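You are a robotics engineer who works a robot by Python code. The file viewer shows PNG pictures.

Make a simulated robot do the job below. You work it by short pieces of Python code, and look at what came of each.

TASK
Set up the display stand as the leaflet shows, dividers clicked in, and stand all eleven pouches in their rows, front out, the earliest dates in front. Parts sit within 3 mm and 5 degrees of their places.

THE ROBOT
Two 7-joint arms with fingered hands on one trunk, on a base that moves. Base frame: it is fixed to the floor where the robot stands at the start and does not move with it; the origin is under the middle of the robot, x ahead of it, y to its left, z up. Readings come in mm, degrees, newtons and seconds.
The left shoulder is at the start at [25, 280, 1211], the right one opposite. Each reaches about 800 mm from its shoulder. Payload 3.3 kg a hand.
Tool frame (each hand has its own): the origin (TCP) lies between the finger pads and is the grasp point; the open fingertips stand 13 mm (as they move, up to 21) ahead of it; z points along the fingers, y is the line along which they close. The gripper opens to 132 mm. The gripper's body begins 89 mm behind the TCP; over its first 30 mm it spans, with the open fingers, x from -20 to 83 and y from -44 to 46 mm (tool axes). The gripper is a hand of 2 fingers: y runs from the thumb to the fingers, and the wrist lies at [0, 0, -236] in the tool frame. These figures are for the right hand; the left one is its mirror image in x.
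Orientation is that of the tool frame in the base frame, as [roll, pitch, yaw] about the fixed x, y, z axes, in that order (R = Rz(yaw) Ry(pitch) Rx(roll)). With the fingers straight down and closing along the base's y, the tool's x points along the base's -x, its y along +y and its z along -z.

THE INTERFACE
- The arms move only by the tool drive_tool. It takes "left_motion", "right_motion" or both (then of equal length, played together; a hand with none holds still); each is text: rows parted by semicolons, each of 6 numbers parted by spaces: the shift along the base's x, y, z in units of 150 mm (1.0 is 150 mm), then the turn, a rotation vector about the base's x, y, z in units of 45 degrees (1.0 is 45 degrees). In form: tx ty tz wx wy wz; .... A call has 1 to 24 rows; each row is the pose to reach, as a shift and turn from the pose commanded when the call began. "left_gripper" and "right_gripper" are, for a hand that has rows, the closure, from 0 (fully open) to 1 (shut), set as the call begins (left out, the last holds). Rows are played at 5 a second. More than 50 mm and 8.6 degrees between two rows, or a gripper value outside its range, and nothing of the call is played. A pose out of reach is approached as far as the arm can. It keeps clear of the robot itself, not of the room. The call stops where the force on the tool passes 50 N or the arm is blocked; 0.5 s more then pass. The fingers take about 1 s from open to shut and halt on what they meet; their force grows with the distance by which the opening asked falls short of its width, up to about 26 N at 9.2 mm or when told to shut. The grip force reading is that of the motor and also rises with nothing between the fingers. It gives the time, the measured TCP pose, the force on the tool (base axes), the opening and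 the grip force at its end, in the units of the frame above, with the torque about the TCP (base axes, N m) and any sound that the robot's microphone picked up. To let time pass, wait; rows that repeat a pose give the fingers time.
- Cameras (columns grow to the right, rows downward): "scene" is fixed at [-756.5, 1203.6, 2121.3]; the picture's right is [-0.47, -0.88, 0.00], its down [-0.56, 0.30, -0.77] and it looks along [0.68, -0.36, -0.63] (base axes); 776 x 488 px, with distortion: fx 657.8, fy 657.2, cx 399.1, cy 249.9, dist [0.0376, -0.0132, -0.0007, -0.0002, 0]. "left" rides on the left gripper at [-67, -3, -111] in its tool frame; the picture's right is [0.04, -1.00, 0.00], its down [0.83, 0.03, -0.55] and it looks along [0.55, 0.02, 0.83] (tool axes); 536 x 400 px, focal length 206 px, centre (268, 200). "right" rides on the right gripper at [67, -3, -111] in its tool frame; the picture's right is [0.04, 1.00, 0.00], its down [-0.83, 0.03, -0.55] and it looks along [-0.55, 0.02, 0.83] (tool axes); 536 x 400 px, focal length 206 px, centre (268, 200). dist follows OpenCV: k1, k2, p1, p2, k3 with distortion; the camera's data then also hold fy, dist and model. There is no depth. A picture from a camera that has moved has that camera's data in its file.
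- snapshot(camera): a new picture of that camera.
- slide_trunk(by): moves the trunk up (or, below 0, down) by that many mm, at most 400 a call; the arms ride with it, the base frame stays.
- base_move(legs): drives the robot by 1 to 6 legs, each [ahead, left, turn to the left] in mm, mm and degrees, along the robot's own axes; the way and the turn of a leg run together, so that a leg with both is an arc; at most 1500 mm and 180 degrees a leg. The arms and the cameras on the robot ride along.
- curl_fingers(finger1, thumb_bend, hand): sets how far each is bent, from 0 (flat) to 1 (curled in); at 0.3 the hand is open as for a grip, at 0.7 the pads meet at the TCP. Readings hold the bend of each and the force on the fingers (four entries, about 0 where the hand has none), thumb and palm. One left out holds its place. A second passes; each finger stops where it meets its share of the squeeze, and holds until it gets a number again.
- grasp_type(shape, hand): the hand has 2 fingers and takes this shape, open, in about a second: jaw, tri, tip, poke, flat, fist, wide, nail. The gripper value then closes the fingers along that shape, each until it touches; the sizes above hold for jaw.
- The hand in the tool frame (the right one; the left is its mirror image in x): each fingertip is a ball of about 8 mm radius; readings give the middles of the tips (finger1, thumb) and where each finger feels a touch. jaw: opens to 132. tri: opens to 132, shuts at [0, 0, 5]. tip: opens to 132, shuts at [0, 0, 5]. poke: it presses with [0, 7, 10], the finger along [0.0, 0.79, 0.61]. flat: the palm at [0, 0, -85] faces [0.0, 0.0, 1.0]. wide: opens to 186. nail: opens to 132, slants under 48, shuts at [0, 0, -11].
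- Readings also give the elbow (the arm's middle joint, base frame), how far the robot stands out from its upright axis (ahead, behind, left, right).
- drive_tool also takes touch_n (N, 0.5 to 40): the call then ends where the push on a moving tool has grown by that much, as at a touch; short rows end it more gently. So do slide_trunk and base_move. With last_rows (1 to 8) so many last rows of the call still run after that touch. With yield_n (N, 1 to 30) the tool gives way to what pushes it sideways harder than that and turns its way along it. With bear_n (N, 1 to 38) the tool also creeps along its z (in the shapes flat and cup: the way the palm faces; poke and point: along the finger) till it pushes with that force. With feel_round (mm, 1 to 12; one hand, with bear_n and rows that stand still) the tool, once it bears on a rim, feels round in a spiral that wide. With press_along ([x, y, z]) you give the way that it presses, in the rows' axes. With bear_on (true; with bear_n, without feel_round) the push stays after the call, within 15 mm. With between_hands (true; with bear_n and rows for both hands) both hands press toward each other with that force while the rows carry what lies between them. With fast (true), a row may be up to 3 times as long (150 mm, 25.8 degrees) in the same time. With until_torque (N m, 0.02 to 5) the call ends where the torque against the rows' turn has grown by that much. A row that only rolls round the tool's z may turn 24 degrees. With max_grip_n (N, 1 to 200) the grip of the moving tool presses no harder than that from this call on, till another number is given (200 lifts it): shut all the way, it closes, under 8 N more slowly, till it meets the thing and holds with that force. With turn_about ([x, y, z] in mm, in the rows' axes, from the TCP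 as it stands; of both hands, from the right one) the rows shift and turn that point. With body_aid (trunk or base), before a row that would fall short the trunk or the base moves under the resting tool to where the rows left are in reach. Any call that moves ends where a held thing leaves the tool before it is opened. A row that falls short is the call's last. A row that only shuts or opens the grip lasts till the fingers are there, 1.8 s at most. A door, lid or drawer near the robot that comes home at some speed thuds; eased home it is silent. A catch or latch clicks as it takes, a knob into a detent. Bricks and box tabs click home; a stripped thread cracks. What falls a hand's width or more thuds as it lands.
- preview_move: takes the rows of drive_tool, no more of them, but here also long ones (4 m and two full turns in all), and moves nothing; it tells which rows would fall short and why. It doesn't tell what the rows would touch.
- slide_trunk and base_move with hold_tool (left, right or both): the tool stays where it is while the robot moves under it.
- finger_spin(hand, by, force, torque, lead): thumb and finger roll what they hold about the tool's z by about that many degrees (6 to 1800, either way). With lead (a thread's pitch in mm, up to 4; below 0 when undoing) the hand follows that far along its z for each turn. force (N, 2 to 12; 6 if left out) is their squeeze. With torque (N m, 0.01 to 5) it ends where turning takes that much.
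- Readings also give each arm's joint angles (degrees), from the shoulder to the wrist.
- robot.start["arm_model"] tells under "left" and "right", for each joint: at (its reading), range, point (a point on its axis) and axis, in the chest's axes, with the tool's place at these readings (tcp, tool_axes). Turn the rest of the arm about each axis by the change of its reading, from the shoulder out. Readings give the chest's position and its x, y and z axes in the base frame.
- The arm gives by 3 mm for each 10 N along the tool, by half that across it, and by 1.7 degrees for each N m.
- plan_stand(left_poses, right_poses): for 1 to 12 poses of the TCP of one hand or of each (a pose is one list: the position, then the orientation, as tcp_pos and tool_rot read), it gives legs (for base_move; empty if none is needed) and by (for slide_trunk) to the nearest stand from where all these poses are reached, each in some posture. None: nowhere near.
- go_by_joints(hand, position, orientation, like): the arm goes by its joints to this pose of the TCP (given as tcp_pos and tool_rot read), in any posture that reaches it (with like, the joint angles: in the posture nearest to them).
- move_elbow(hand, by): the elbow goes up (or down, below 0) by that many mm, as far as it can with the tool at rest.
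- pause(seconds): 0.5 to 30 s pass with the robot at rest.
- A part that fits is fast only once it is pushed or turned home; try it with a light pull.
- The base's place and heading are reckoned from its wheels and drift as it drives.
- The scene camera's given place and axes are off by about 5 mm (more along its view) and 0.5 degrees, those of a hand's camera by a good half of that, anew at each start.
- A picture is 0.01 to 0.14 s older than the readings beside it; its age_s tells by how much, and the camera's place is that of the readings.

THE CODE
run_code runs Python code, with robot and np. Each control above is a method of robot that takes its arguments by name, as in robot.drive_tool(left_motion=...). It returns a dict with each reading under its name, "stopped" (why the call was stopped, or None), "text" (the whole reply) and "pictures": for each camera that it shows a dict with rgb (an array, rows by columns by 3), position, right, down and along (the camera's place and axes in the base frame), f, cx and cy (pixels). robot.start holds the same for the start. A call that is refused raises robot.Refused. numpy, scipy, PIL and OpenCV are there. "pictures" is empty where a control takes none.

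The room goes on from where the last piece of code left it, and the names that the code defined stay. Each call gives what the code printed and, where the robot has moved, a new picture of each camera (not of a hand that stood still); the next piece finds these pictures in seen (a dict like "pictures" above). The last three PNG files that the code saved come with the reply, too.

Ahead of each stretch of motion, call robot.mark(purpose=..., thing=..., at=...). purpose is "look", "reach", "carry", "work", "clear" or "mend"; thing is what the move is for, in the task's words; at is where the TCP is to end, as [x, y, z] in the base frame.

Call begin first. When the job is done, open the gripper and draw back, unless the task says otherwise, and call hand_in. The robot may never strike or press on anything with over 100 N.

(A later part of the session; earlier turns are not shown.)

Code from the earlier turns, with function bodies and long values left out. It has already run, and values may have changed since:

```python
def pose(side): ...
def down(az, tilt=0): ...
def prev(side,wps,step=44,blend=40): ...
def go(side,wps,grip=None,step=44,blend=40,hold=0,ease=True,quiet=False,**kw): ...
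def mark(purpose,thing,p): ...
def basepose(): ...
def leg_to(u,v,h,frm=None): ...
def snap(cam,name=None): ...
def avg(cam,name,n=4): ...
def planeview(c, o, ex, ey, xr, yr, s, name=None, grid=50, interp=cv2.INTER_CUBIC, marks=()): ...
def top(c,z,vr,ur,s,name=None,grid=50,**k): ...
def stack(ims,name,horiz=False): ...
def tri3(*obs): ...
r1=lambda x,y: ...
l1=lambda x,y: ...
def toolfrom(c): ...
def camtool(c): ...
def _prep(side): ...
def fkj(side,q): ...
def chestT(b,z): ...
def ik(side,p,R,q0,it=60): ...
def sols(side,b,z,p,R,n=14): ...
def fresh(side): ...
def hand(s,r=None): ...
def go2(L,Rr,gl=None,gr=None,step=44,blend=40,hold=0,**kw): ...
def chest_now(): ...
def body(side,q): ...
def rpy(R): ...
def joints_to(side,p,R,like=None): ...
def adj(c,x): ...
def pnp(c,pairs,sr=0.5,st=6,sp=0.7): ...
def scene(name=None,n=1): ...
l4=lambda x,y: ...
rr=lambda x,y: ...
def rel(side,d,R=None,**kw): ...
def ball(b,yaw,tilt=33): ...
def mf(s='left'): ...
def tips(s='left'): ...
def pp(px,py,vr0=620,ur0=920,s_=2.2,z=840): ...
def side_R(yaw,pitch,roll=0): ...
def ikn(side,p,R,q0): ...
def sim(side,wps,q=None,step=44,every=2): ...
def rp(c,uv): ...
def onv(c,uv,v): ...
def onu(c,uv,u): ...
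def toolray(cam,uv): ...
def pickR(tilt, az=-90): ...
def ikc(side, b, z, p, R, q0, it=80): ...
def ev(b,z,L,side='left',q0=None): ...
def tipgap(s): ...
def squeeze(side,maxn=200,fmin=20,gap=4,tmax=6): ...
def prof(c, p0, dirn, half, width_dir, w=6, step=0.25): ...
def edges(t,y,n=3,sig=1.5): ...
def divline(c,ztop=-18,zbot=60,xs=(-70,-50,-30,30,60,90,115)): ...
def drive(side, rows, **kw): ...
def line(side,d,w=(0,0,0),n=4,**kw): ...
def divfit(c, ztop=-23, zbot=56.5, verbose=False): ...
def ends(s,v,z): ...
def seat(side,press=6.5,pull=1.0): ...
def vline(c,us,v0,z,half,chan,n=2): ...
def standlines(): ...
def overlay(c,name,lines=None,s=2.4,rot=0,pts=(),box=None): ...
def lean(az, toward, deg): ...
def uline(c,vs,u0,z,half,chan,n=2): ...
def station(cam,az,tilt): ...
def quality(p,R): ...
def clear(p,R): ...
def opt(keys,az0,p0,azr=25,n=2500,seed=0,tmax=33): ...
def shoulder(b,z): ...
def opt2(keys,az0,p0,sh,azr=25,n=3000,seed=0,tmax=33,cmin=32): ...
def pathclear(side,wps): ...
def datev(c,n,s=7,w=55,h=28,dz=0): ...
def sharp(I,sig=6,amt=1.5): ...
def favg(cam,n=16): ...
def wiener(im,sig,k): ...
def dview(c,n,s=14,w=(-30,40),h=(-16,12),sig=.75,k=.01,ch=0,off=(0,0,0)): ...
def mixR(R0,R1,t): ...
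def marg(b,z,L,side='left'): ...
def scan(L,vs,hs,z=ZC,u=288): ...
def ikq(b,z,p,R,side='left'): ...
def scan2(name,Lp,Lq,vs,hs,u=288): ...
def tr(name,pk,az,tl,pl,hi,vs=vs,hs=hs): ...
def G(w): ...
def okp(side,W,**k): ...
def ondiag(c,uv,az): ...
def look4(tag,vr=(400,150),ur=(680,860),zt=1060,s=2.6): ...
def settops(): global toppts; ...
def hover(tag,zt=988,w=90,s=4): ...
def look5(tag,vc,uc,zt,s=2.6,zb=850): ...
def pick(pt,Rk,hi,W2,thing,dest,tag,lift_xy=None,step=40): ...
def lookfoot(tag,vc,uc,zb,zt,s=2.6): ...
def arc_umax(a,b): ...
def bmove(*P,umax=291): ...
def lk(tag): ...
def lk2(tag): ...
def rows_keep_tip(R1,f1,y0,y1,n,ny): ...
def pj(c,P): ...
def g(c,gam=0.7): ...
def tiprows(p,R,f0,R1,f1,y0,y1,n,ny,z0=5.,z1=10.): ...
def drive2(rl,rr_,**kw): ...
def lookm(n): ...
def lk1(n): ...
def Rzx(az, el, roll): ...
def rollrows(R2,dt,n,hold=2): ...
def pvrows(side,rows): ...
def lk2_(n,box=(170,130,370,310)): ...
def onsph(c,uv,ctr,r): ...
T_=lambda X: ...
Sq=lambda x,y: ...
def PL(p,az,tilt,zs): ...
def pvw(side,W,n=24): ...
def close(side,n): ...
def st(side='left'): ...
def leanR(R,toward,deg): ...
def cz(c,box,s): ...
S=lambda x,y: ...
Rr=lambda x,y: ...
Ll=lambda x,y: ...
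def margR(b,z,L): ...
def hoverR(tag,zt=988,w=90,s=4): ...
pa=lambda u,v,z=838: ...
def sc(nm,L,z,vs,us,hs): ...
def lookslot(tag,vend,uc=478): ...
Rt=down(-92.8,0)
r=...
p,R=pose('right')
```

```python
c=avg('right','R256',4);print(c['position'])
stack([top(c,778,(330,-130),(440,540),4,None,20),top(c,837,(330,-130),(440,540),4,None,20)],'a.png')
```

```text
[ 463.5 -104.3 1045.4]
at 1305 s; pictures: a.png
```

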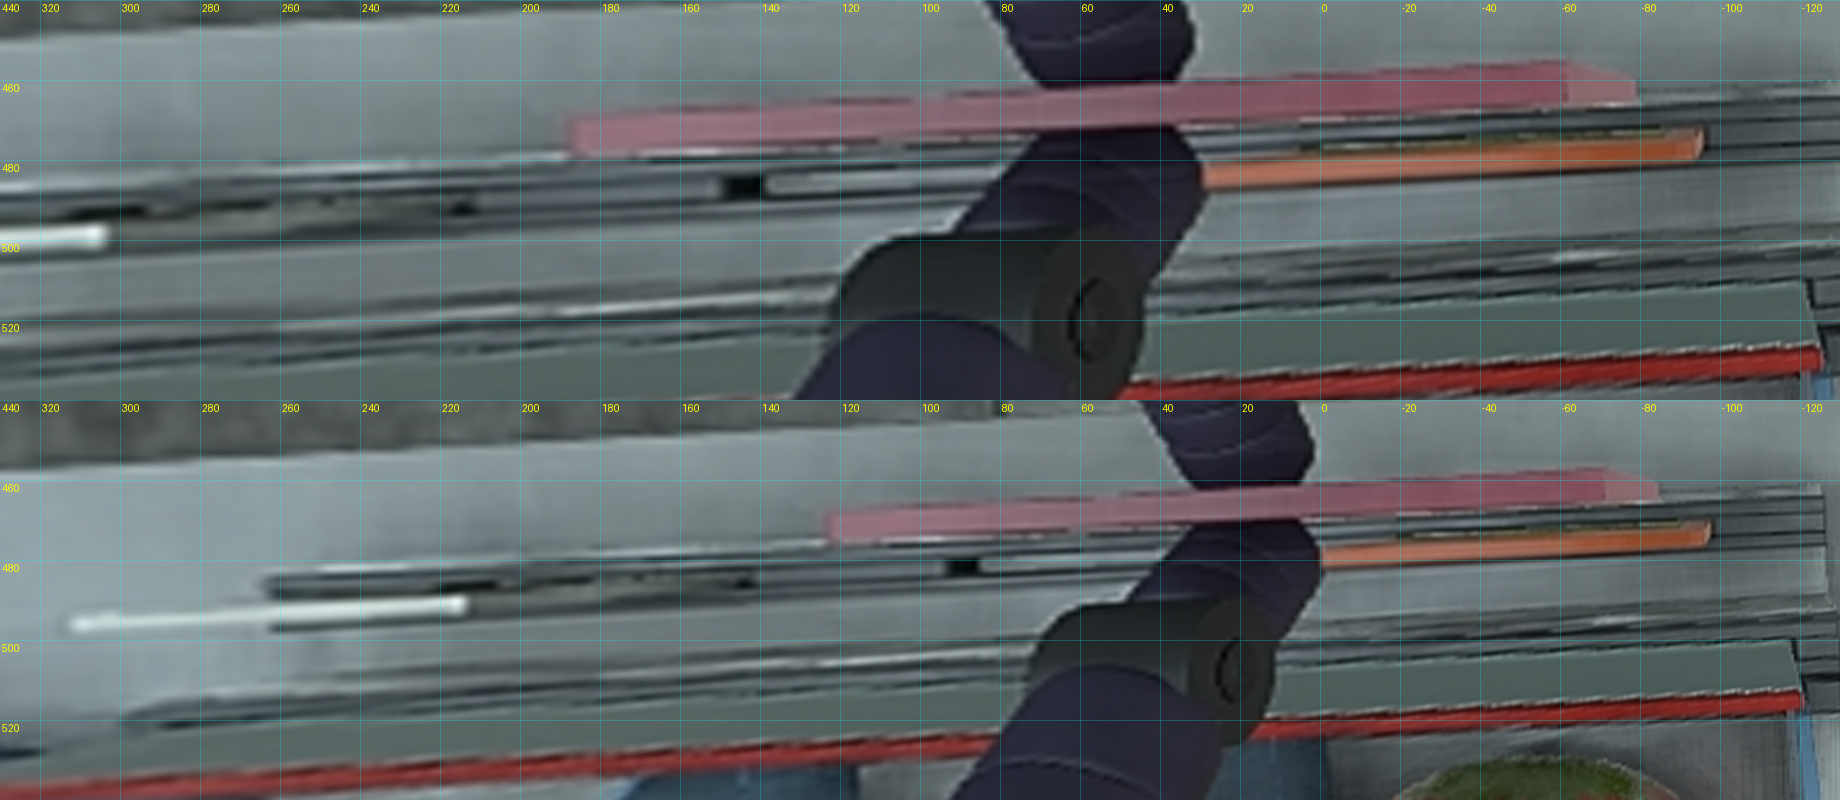

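```python
go('right',[((476,55,922),Rt),((483.5,101,878),Rt)])
c=lookslot('257',51,482)
```

```text
>> right joints allow a turn about the tool's z of: [220.0, -180.0]
  >> stops so far: 2
t 1306.3 stopped: None {}
right p [482.8 102.  877.6] z [-0.0, -0.003, -1.0] x [-0.049, -0.999, 0.003] F [-1.1  0.2  0.9] M [0.0, -0.03, -0.02] w 0.9 gf 10.1 
   q [61.8, 15.3, -108.5, 82.7, -60.3, -24.0, -15.4] elbow [ 468.7  -73.8 1283.9]
[482.8 102.  877.6] [483.5  35.1 989.1]
at 1306 s; pictures: scene, right, a.png
```

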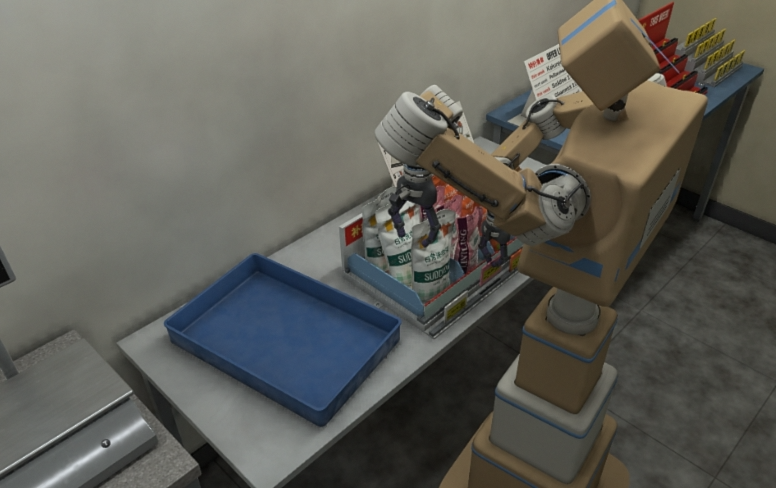

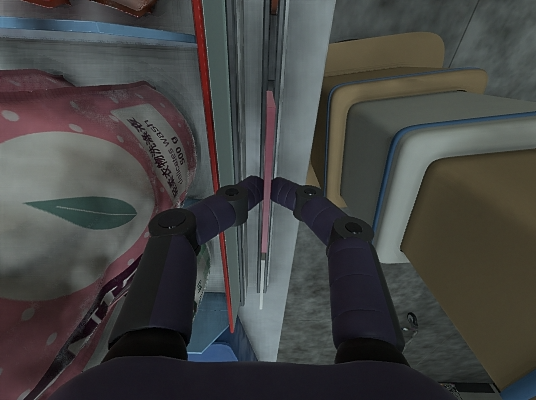

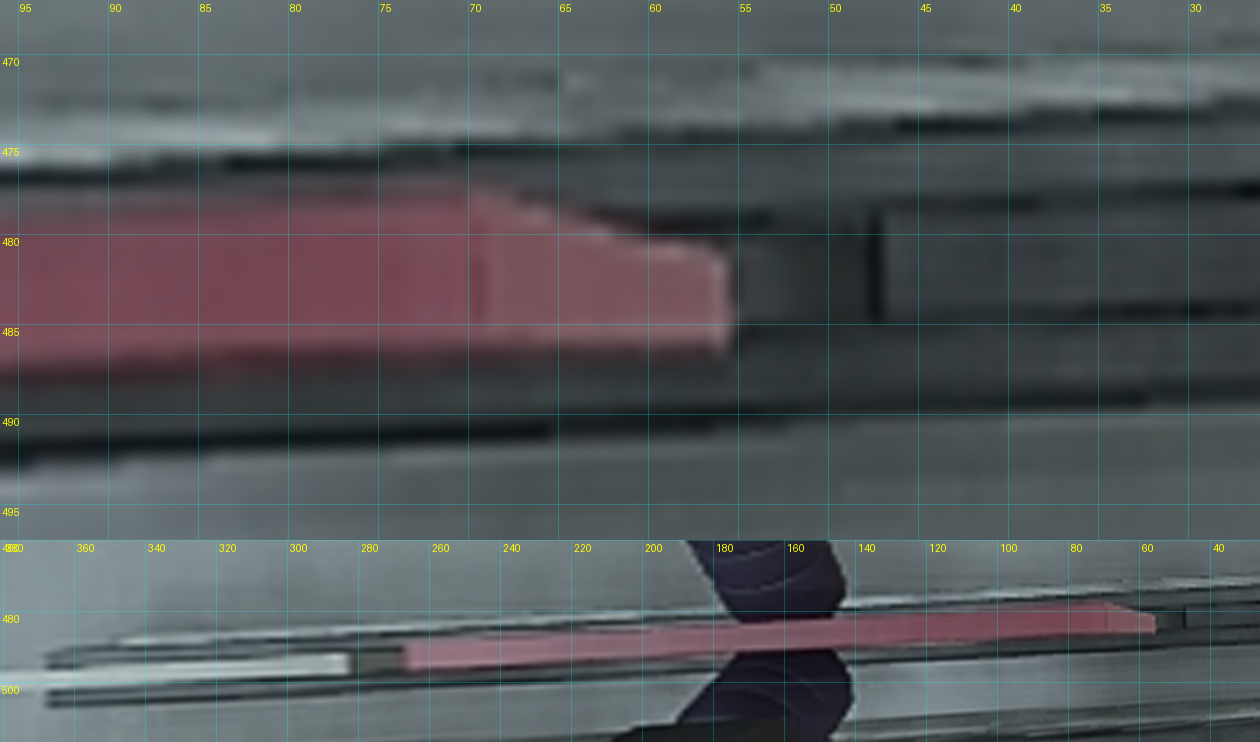

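```python
Z=np.zeros(3)
drive('right',[(np.array([-1.0,-2.2,-12.]),Z),(np.array([-1.6,-3.4,-22.]),Z),(np.array([-1.6,-3.4,-26.]),Z)],touch_n=4)
st('right')
c=lookslot('258',51,482)
```

```text
>> right joints allow a turn about the tool's z of: [360.0, -170.0]
  >> stops so far: 2
t 1307.8 stopped: None {}
right p [482.   98.5 851.4] z [-0.0, -0.003, -1.0] x [-0.049, -0.999, 0.003] F [ 0.2 -0.5  1. ] M [0.01, -0.01, -0.02] w 0.9 gf 10.2 
   q [58.7, 14.2, -110.1, 77.1, -55.7, -23.8, -19.8] elbow [ 455.   -72.4 1267.8]
   t 1307.8 p [482.  98. 851.] F [ 0.2 -0.5  1. ] gap -1.1 gf 10.2 [[-0.4, 8.0, 4.2], [0.1, -6.9, 4.0]] None
[482.   98.5 851.4] [480.2  31.4 961.8]
at 1308 s; pictures: scene, right, a.png
```

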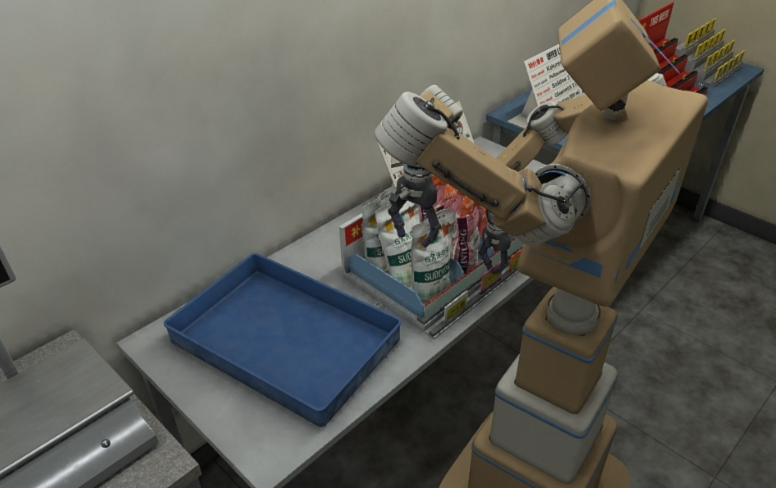

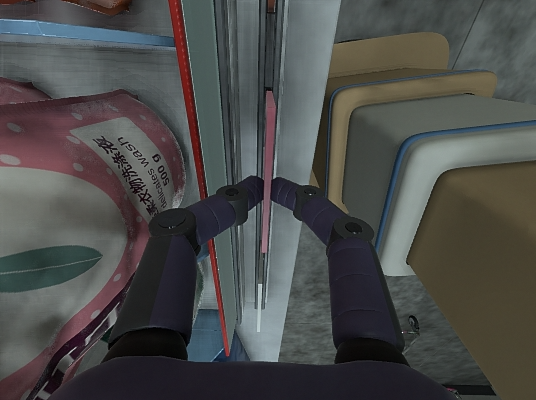

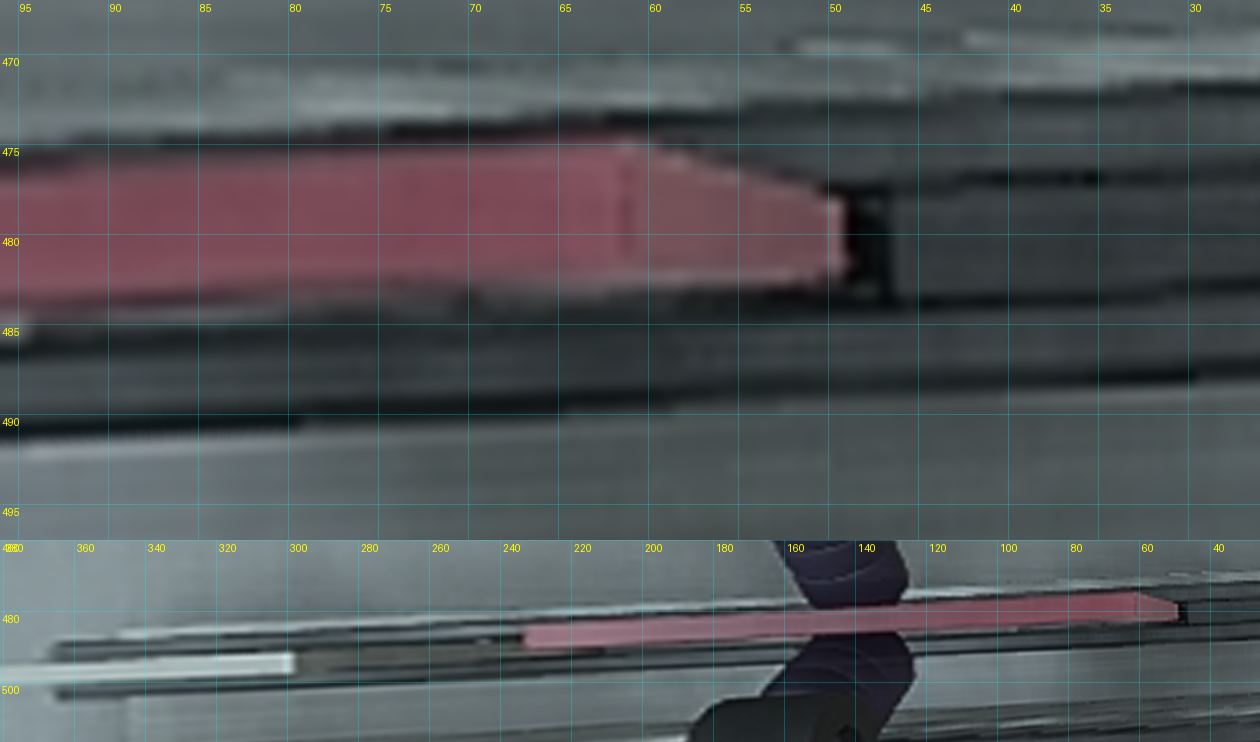

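```python
mark('work','pink price tag',(483,98.3,833))
rows=[(np.array([min(0.3+0.1*i,1.2),-0.2,-2.*(i+1)]),Z) for i in range(11)]
drive('right',rows,touch_n=9,max_grip_n=16)
st('right')
c=lookslot('259',51,482)
```

```text
>> right joints allow a turn about the tool's z of: [350.0, -170.0]
  >> stops so far: 2
t 1310.4 stopped: None {}
right p [482.2  98.2 831.4] z [0.002, -0.004, -1.0] x [-0.047, -0.999, 0.003] F [-0.  -1.7  6.8] M [-0.03, 0.02, 0.0] w 1.3 gf 16.1 
   q [56.5, 12.6, -111.2, 71.3, -52.3, -22.5, -23.4] elbow [ 450.2  -63.9 1260. ]
   t 1310.4 p [482.  98. 831.] F [-0.  -1.7  6.8] gap -1.5 gf 16.1 [[-0.9, 7.6, 4.0], [0.1, -6.9, 4.0]] None
[482.2  98.2 831.4] [481.1  30.7 941.3]
at 1310 s; pictures: scene, right, a.png
```

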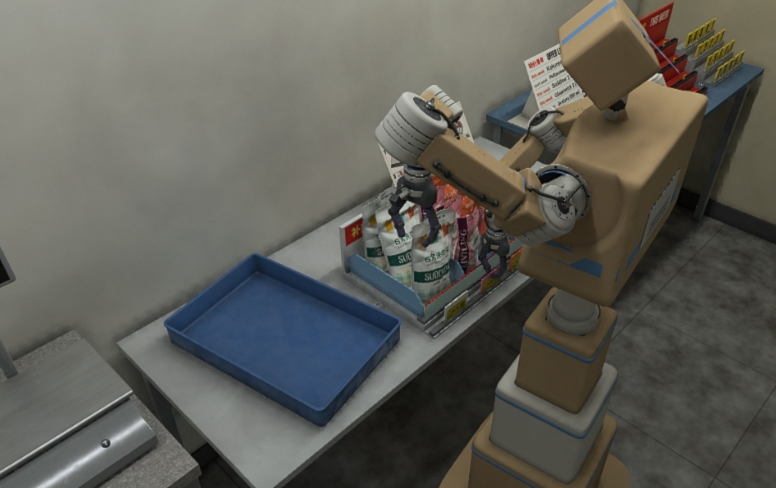

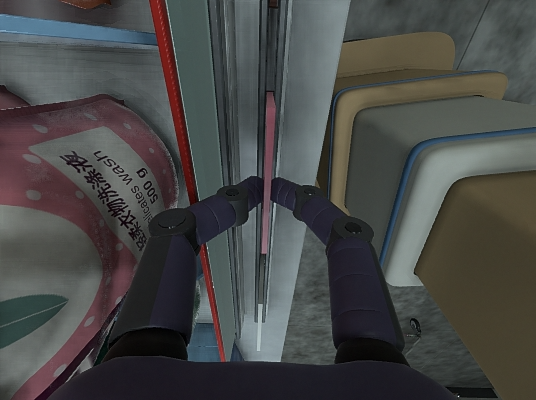

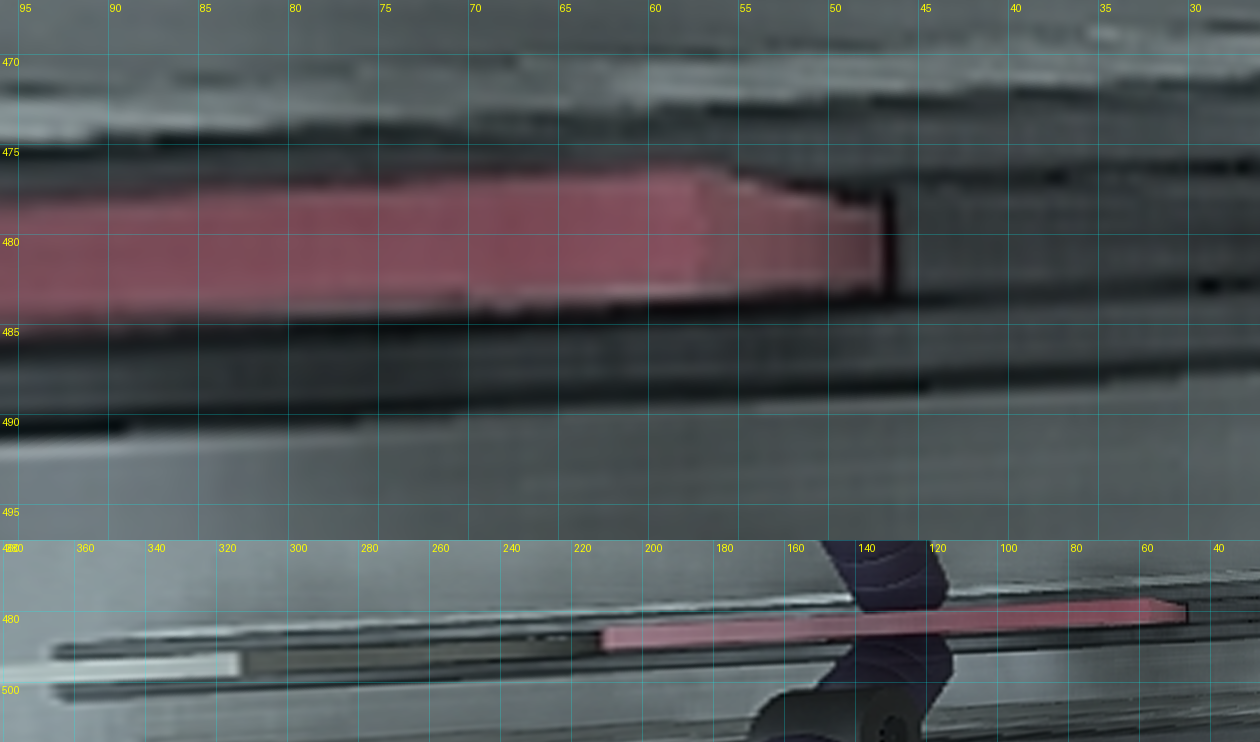

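```python
mark('clear','pink price tag',(482,98,900))
drive('right',[(np.array([0,0,1.5]),Z),(np.array([0,0,2.]),Z),(np.array([0,0,2.]),Z),(np.array([0,0,2.]),Z)],right_gripper=G(10))
st('right')
c=avg('right','R260',4);print(c['position'])
stack([top(c,778,(330,20),(460,515),6,None,10),top(c,837,(330,20),(460,515),6,None,10)],'a.png')
```

```text
>> right joints allow a turn about the tool's z of: [350.0, -170.0]
  >> stops so far: 2
t 1311.4 stopped: None {}
right p [481.9  98.1 831.3] z [0.002, -0.004, -1.0] x [-0.049, -0.999, 0.003] F [-0.4 -0.5  0.2] M [-0.04, -0.02, 0.02] w 8.7 gf 0.0 
   q [56.5, 12.6, -111.2, 71.6, -52.3, -22.7, -23.3] elbow [ 449.9  -64.5 1254.7]
   t 1311.4 p [482.  98. 831.] F [-0.4 -0.5  0.2] gap 6.8 gf 0.0 [[0.0, 12.2, 4.4], [0.0, -10.6, 3.8]] None
[480.7  30.8 941.2]
at 1311 s; pictures: scene, right, a.png
```

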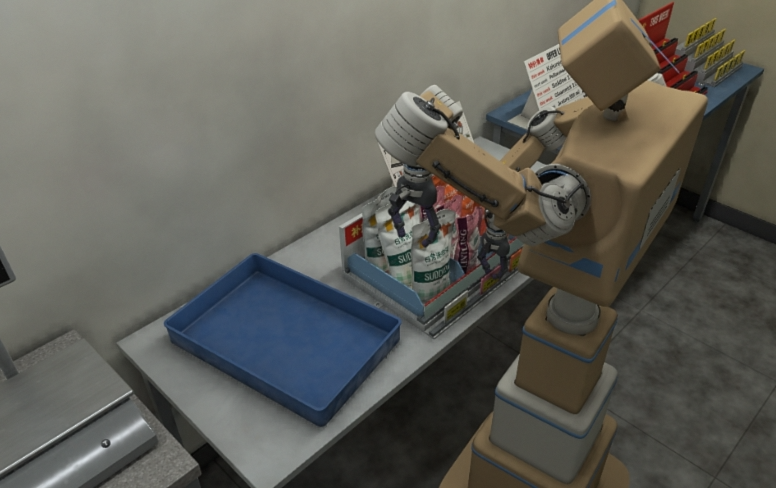

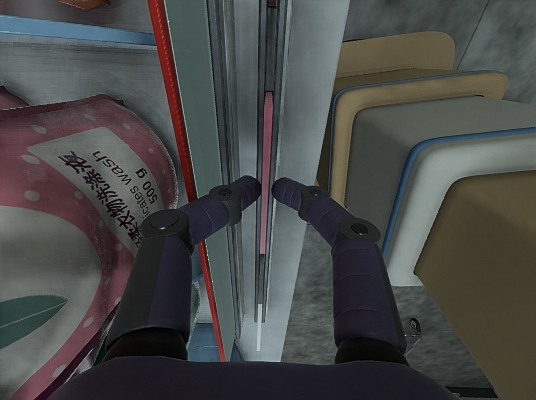

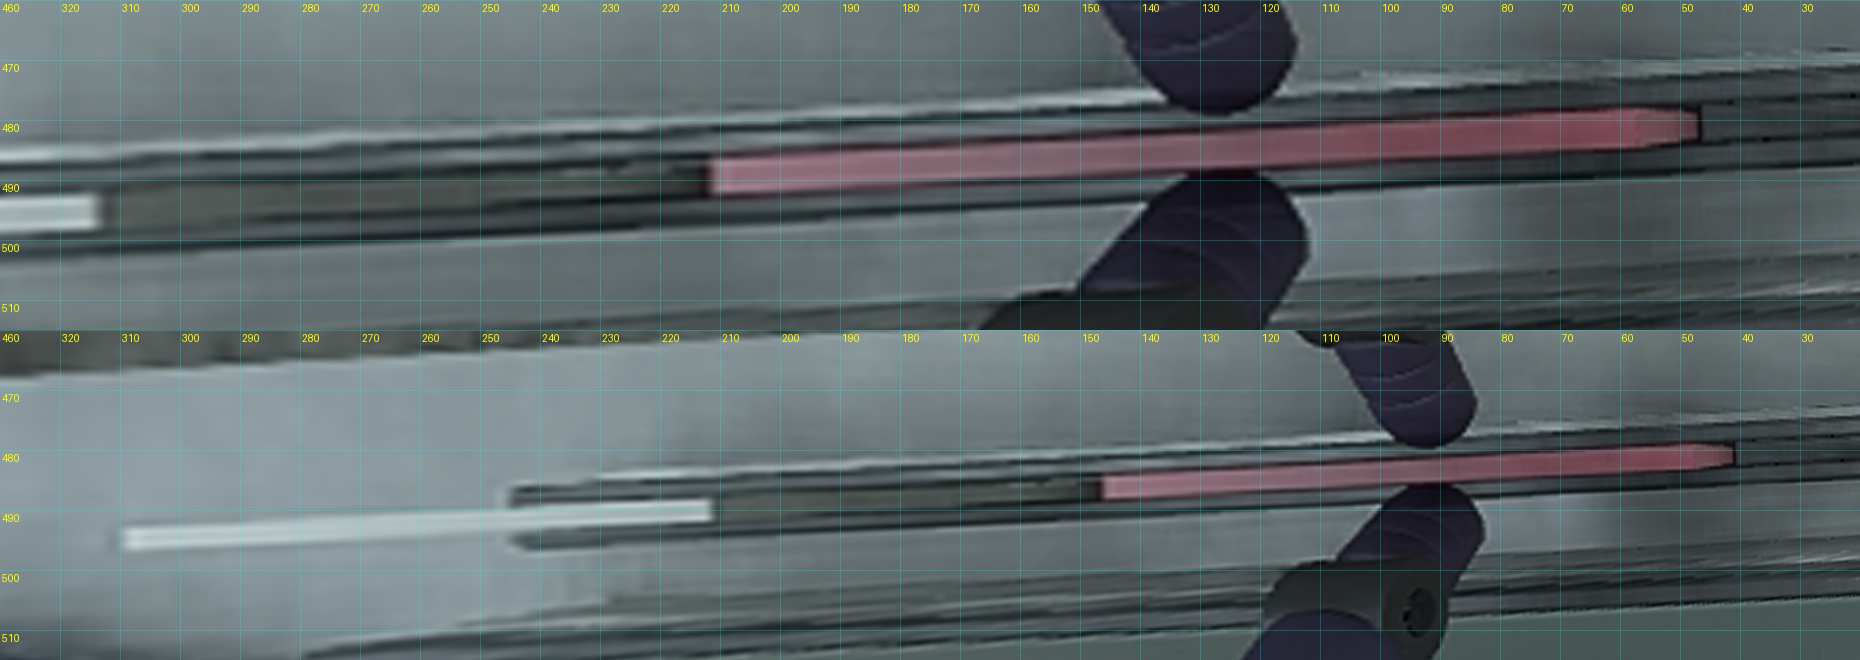

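```python
p,R=pose('right')
mark('clear','pink price tag',(455,40,1070))
go('right',[(p+np.array([0,0,45.]),Rt),((468,90,950),Rt),((455,40,1070),Rt)],blend=15)
c=avg('right','R261',4);print(c['position'])
stack([top(c,778,(340,-130),(440,540),4,None,20),top(c,837,(340,-130),(440,540),4,None,20)],'a.png')
```

```text
>> right joints allow a turn about the tool's z of: [150.0, -190.0]
  >> stops so far: 2
t 1313.2 stopped: None {}
right p [ 454.5   39.2 1069.9] z [-0.001, 0.007, -1.0] x [-0.049, -0.999, -0.007] F [0.2 0.2 0.3] M [0.03, -0.02, -0.01] w 10.1 gf 0.1 
   q [96.8, 30.5, -113.5, 130.9, -70.5, -8.6, 16.9] elbow [ 486.9 -148.3 1445.6]
[ 453.3  -30.  1179.4]
at 1313 s; pictures: scene, right, a.png
```

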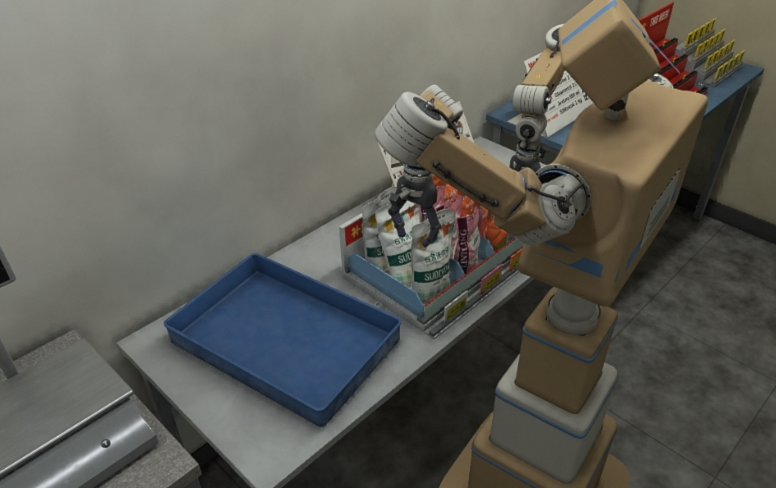

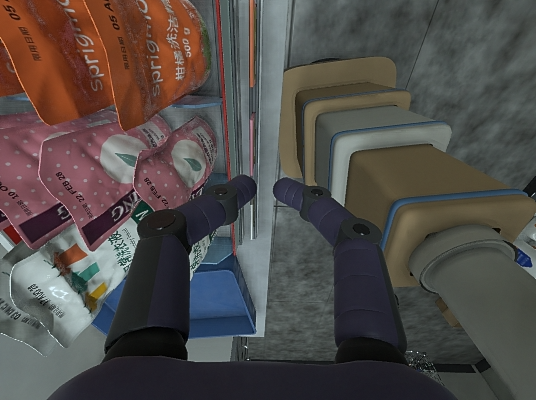

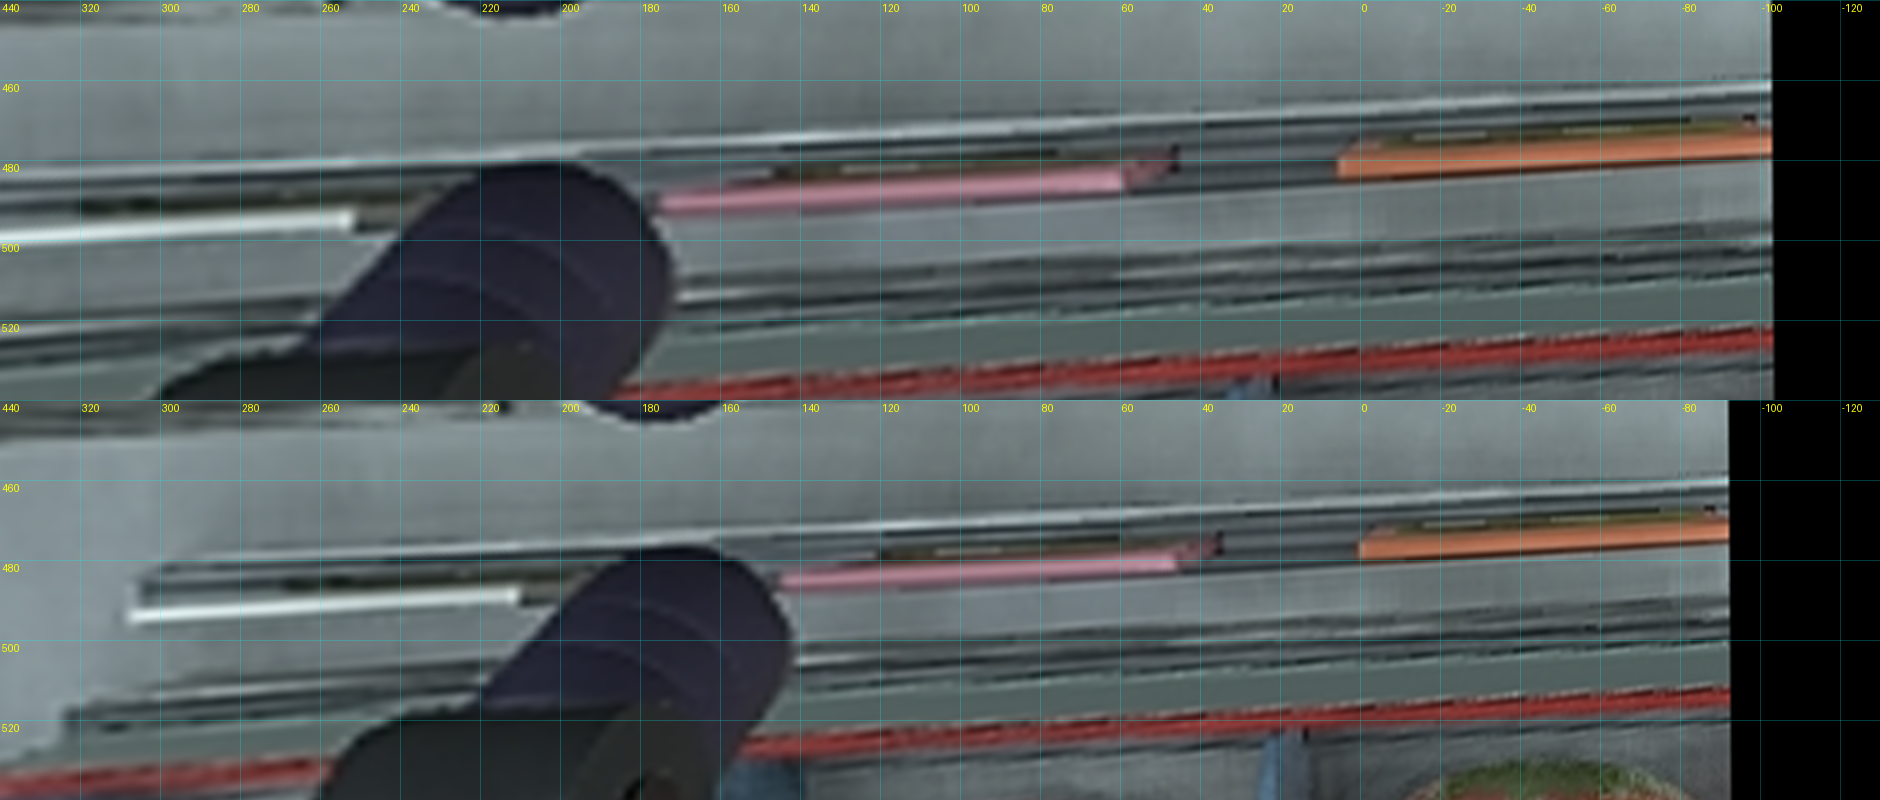

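```python
cl=avg('left','L261',4); print(cl['position'], pose('left'))
s=avg('scene','S261',4)
stack([cz(c,(0,0,280,400),3),cz(cl,(240,140,500,400),4)],'a.png',horiz=True)
stack([cz(s,(330,150,560,350),6)],'b.png')
```

```text
[ 433.8  577.1 1357.5] (array([ 437.3,  519.7, 1239.2]), array([[ 0.1, -1. , -0. ],
       [-1. , -0.1,  0.1],
       [-0.1,  0. , -1. ]]))
at 1313 s; pictures: a.png, b.png
```

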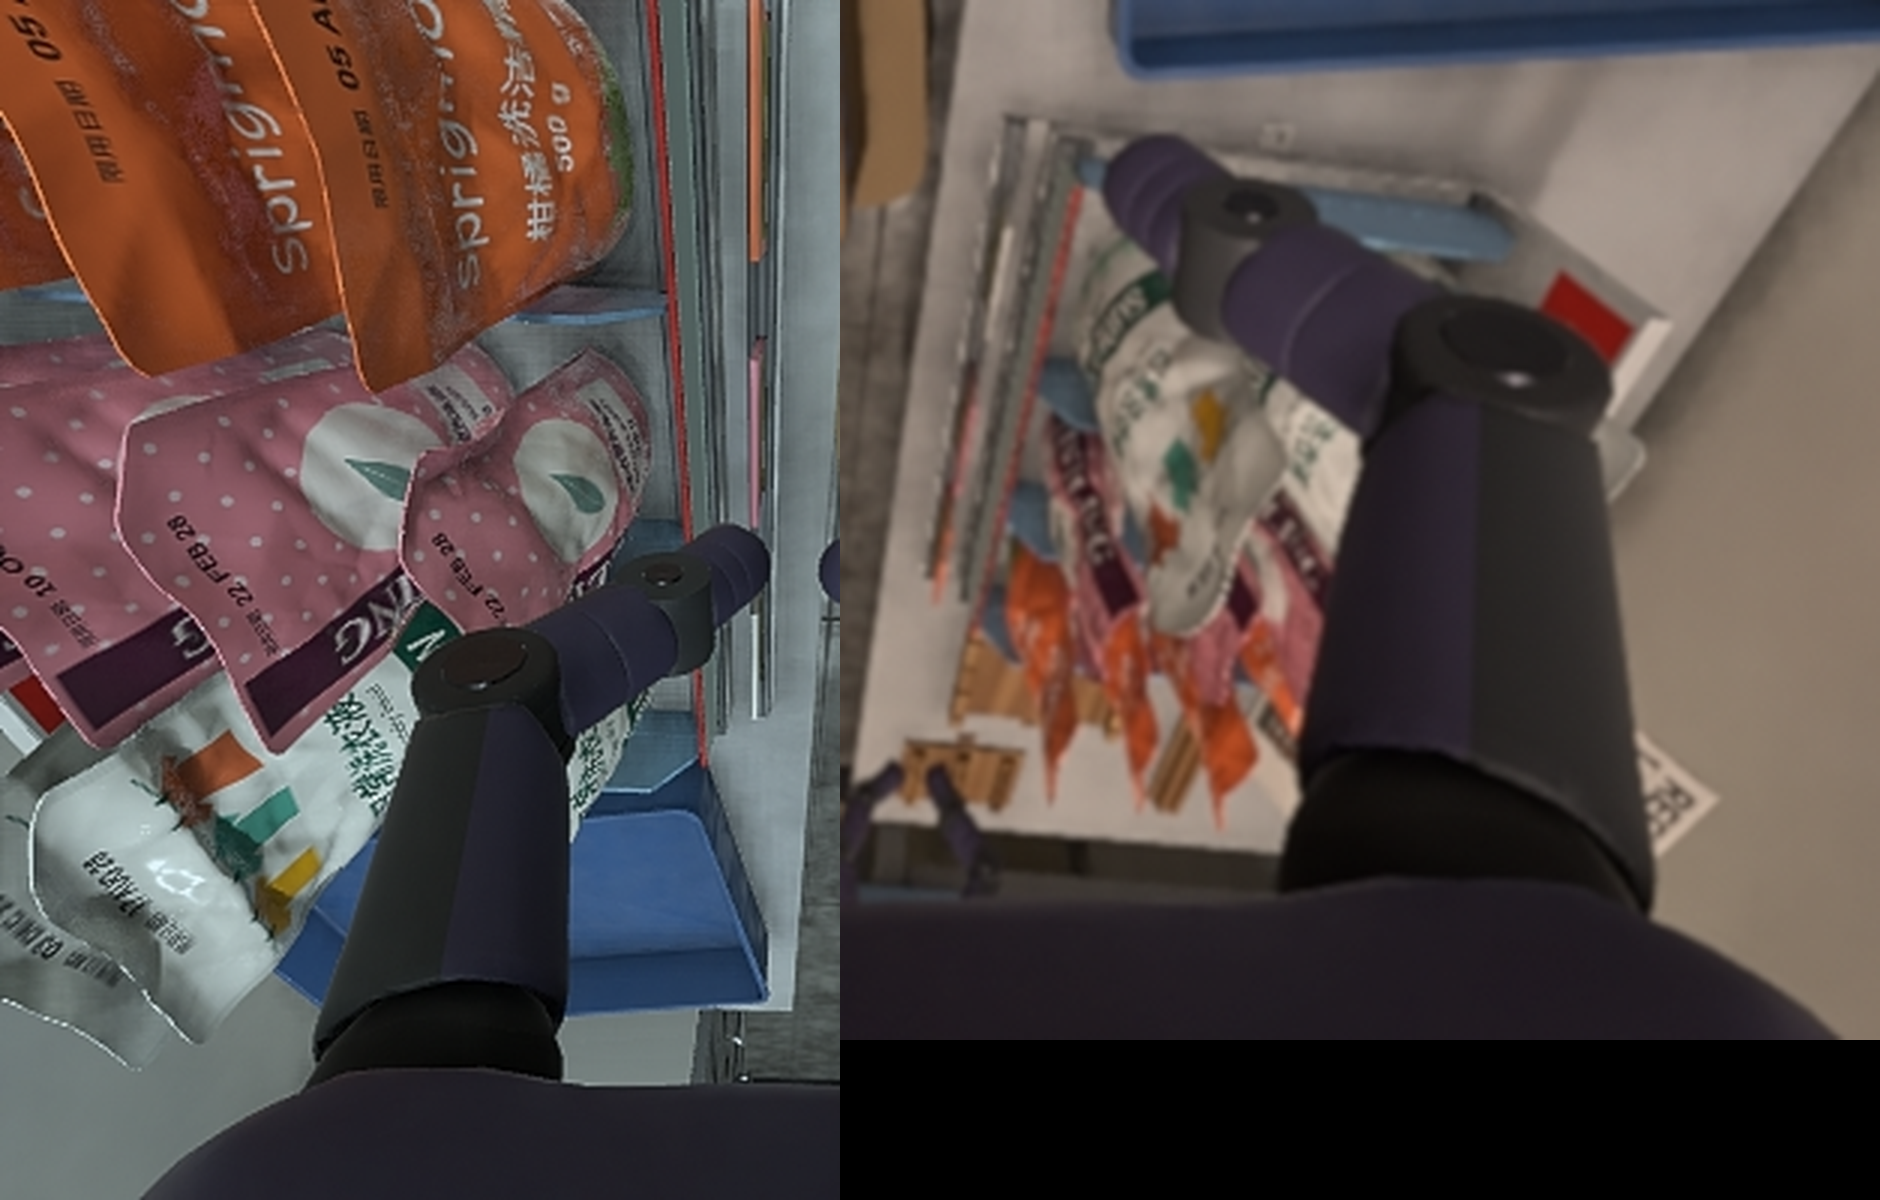

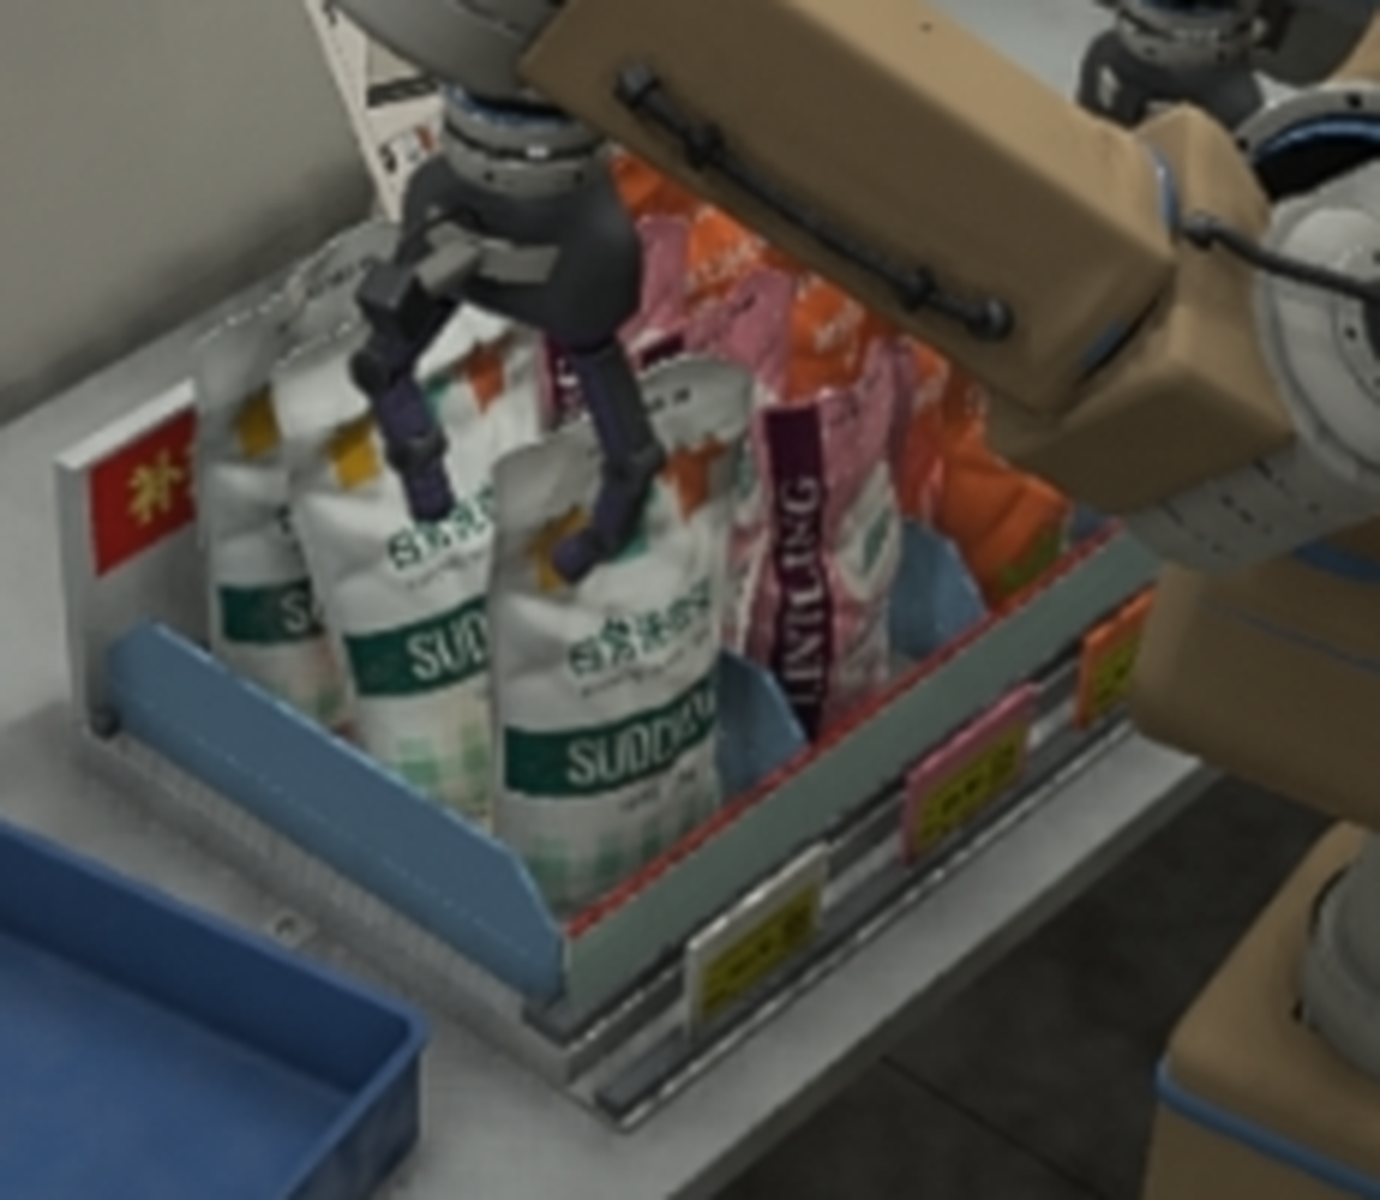

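```python
mark('clear','display stand',(240,-140,1095))
go('right',[((450,-40,1092),Rt),((448,-120,1095),Rt)],grip=0)
c1=avg('right','R262',4)
b=basepose()
bmove(b[0]-200,b[1]-21,b[2])
c2=avg('right','R263',4); cl2=avg('left','L263',4); s2=avg('scene','S263',4)
stack([cz(c1,(0,0,300,400),3),cz(cl2,(276,100,536,400),4)],'a.png',horiz=True)
stack([cz(s2,(320,90,600,350),5)],'b.png')
```

```text
>> right joints allow a turn about the tool's z of: [180.0, -150.0]
  >> stops so far: 2
t 1314.7 stopped: None {}
right p [ 449.  -121.4 1094.1] z [0.002, 0.003, -1.0] x [-0.047, -0.999, -0.003] F [-0.7 -0.1  0.8] M [-0.01, 0.0, 0.02] w 132.0 gf 0.1 
   q [106.6, 68.5, -118.4, 136.4, -76.5, -5.3, -15.1] elbow [ 371.1 -297.7 1450.6]
base None [-39.  202.2   6.7] chest z 1426.2
at 1316 s; pictures: scene, right, left, a.png, b.png
```

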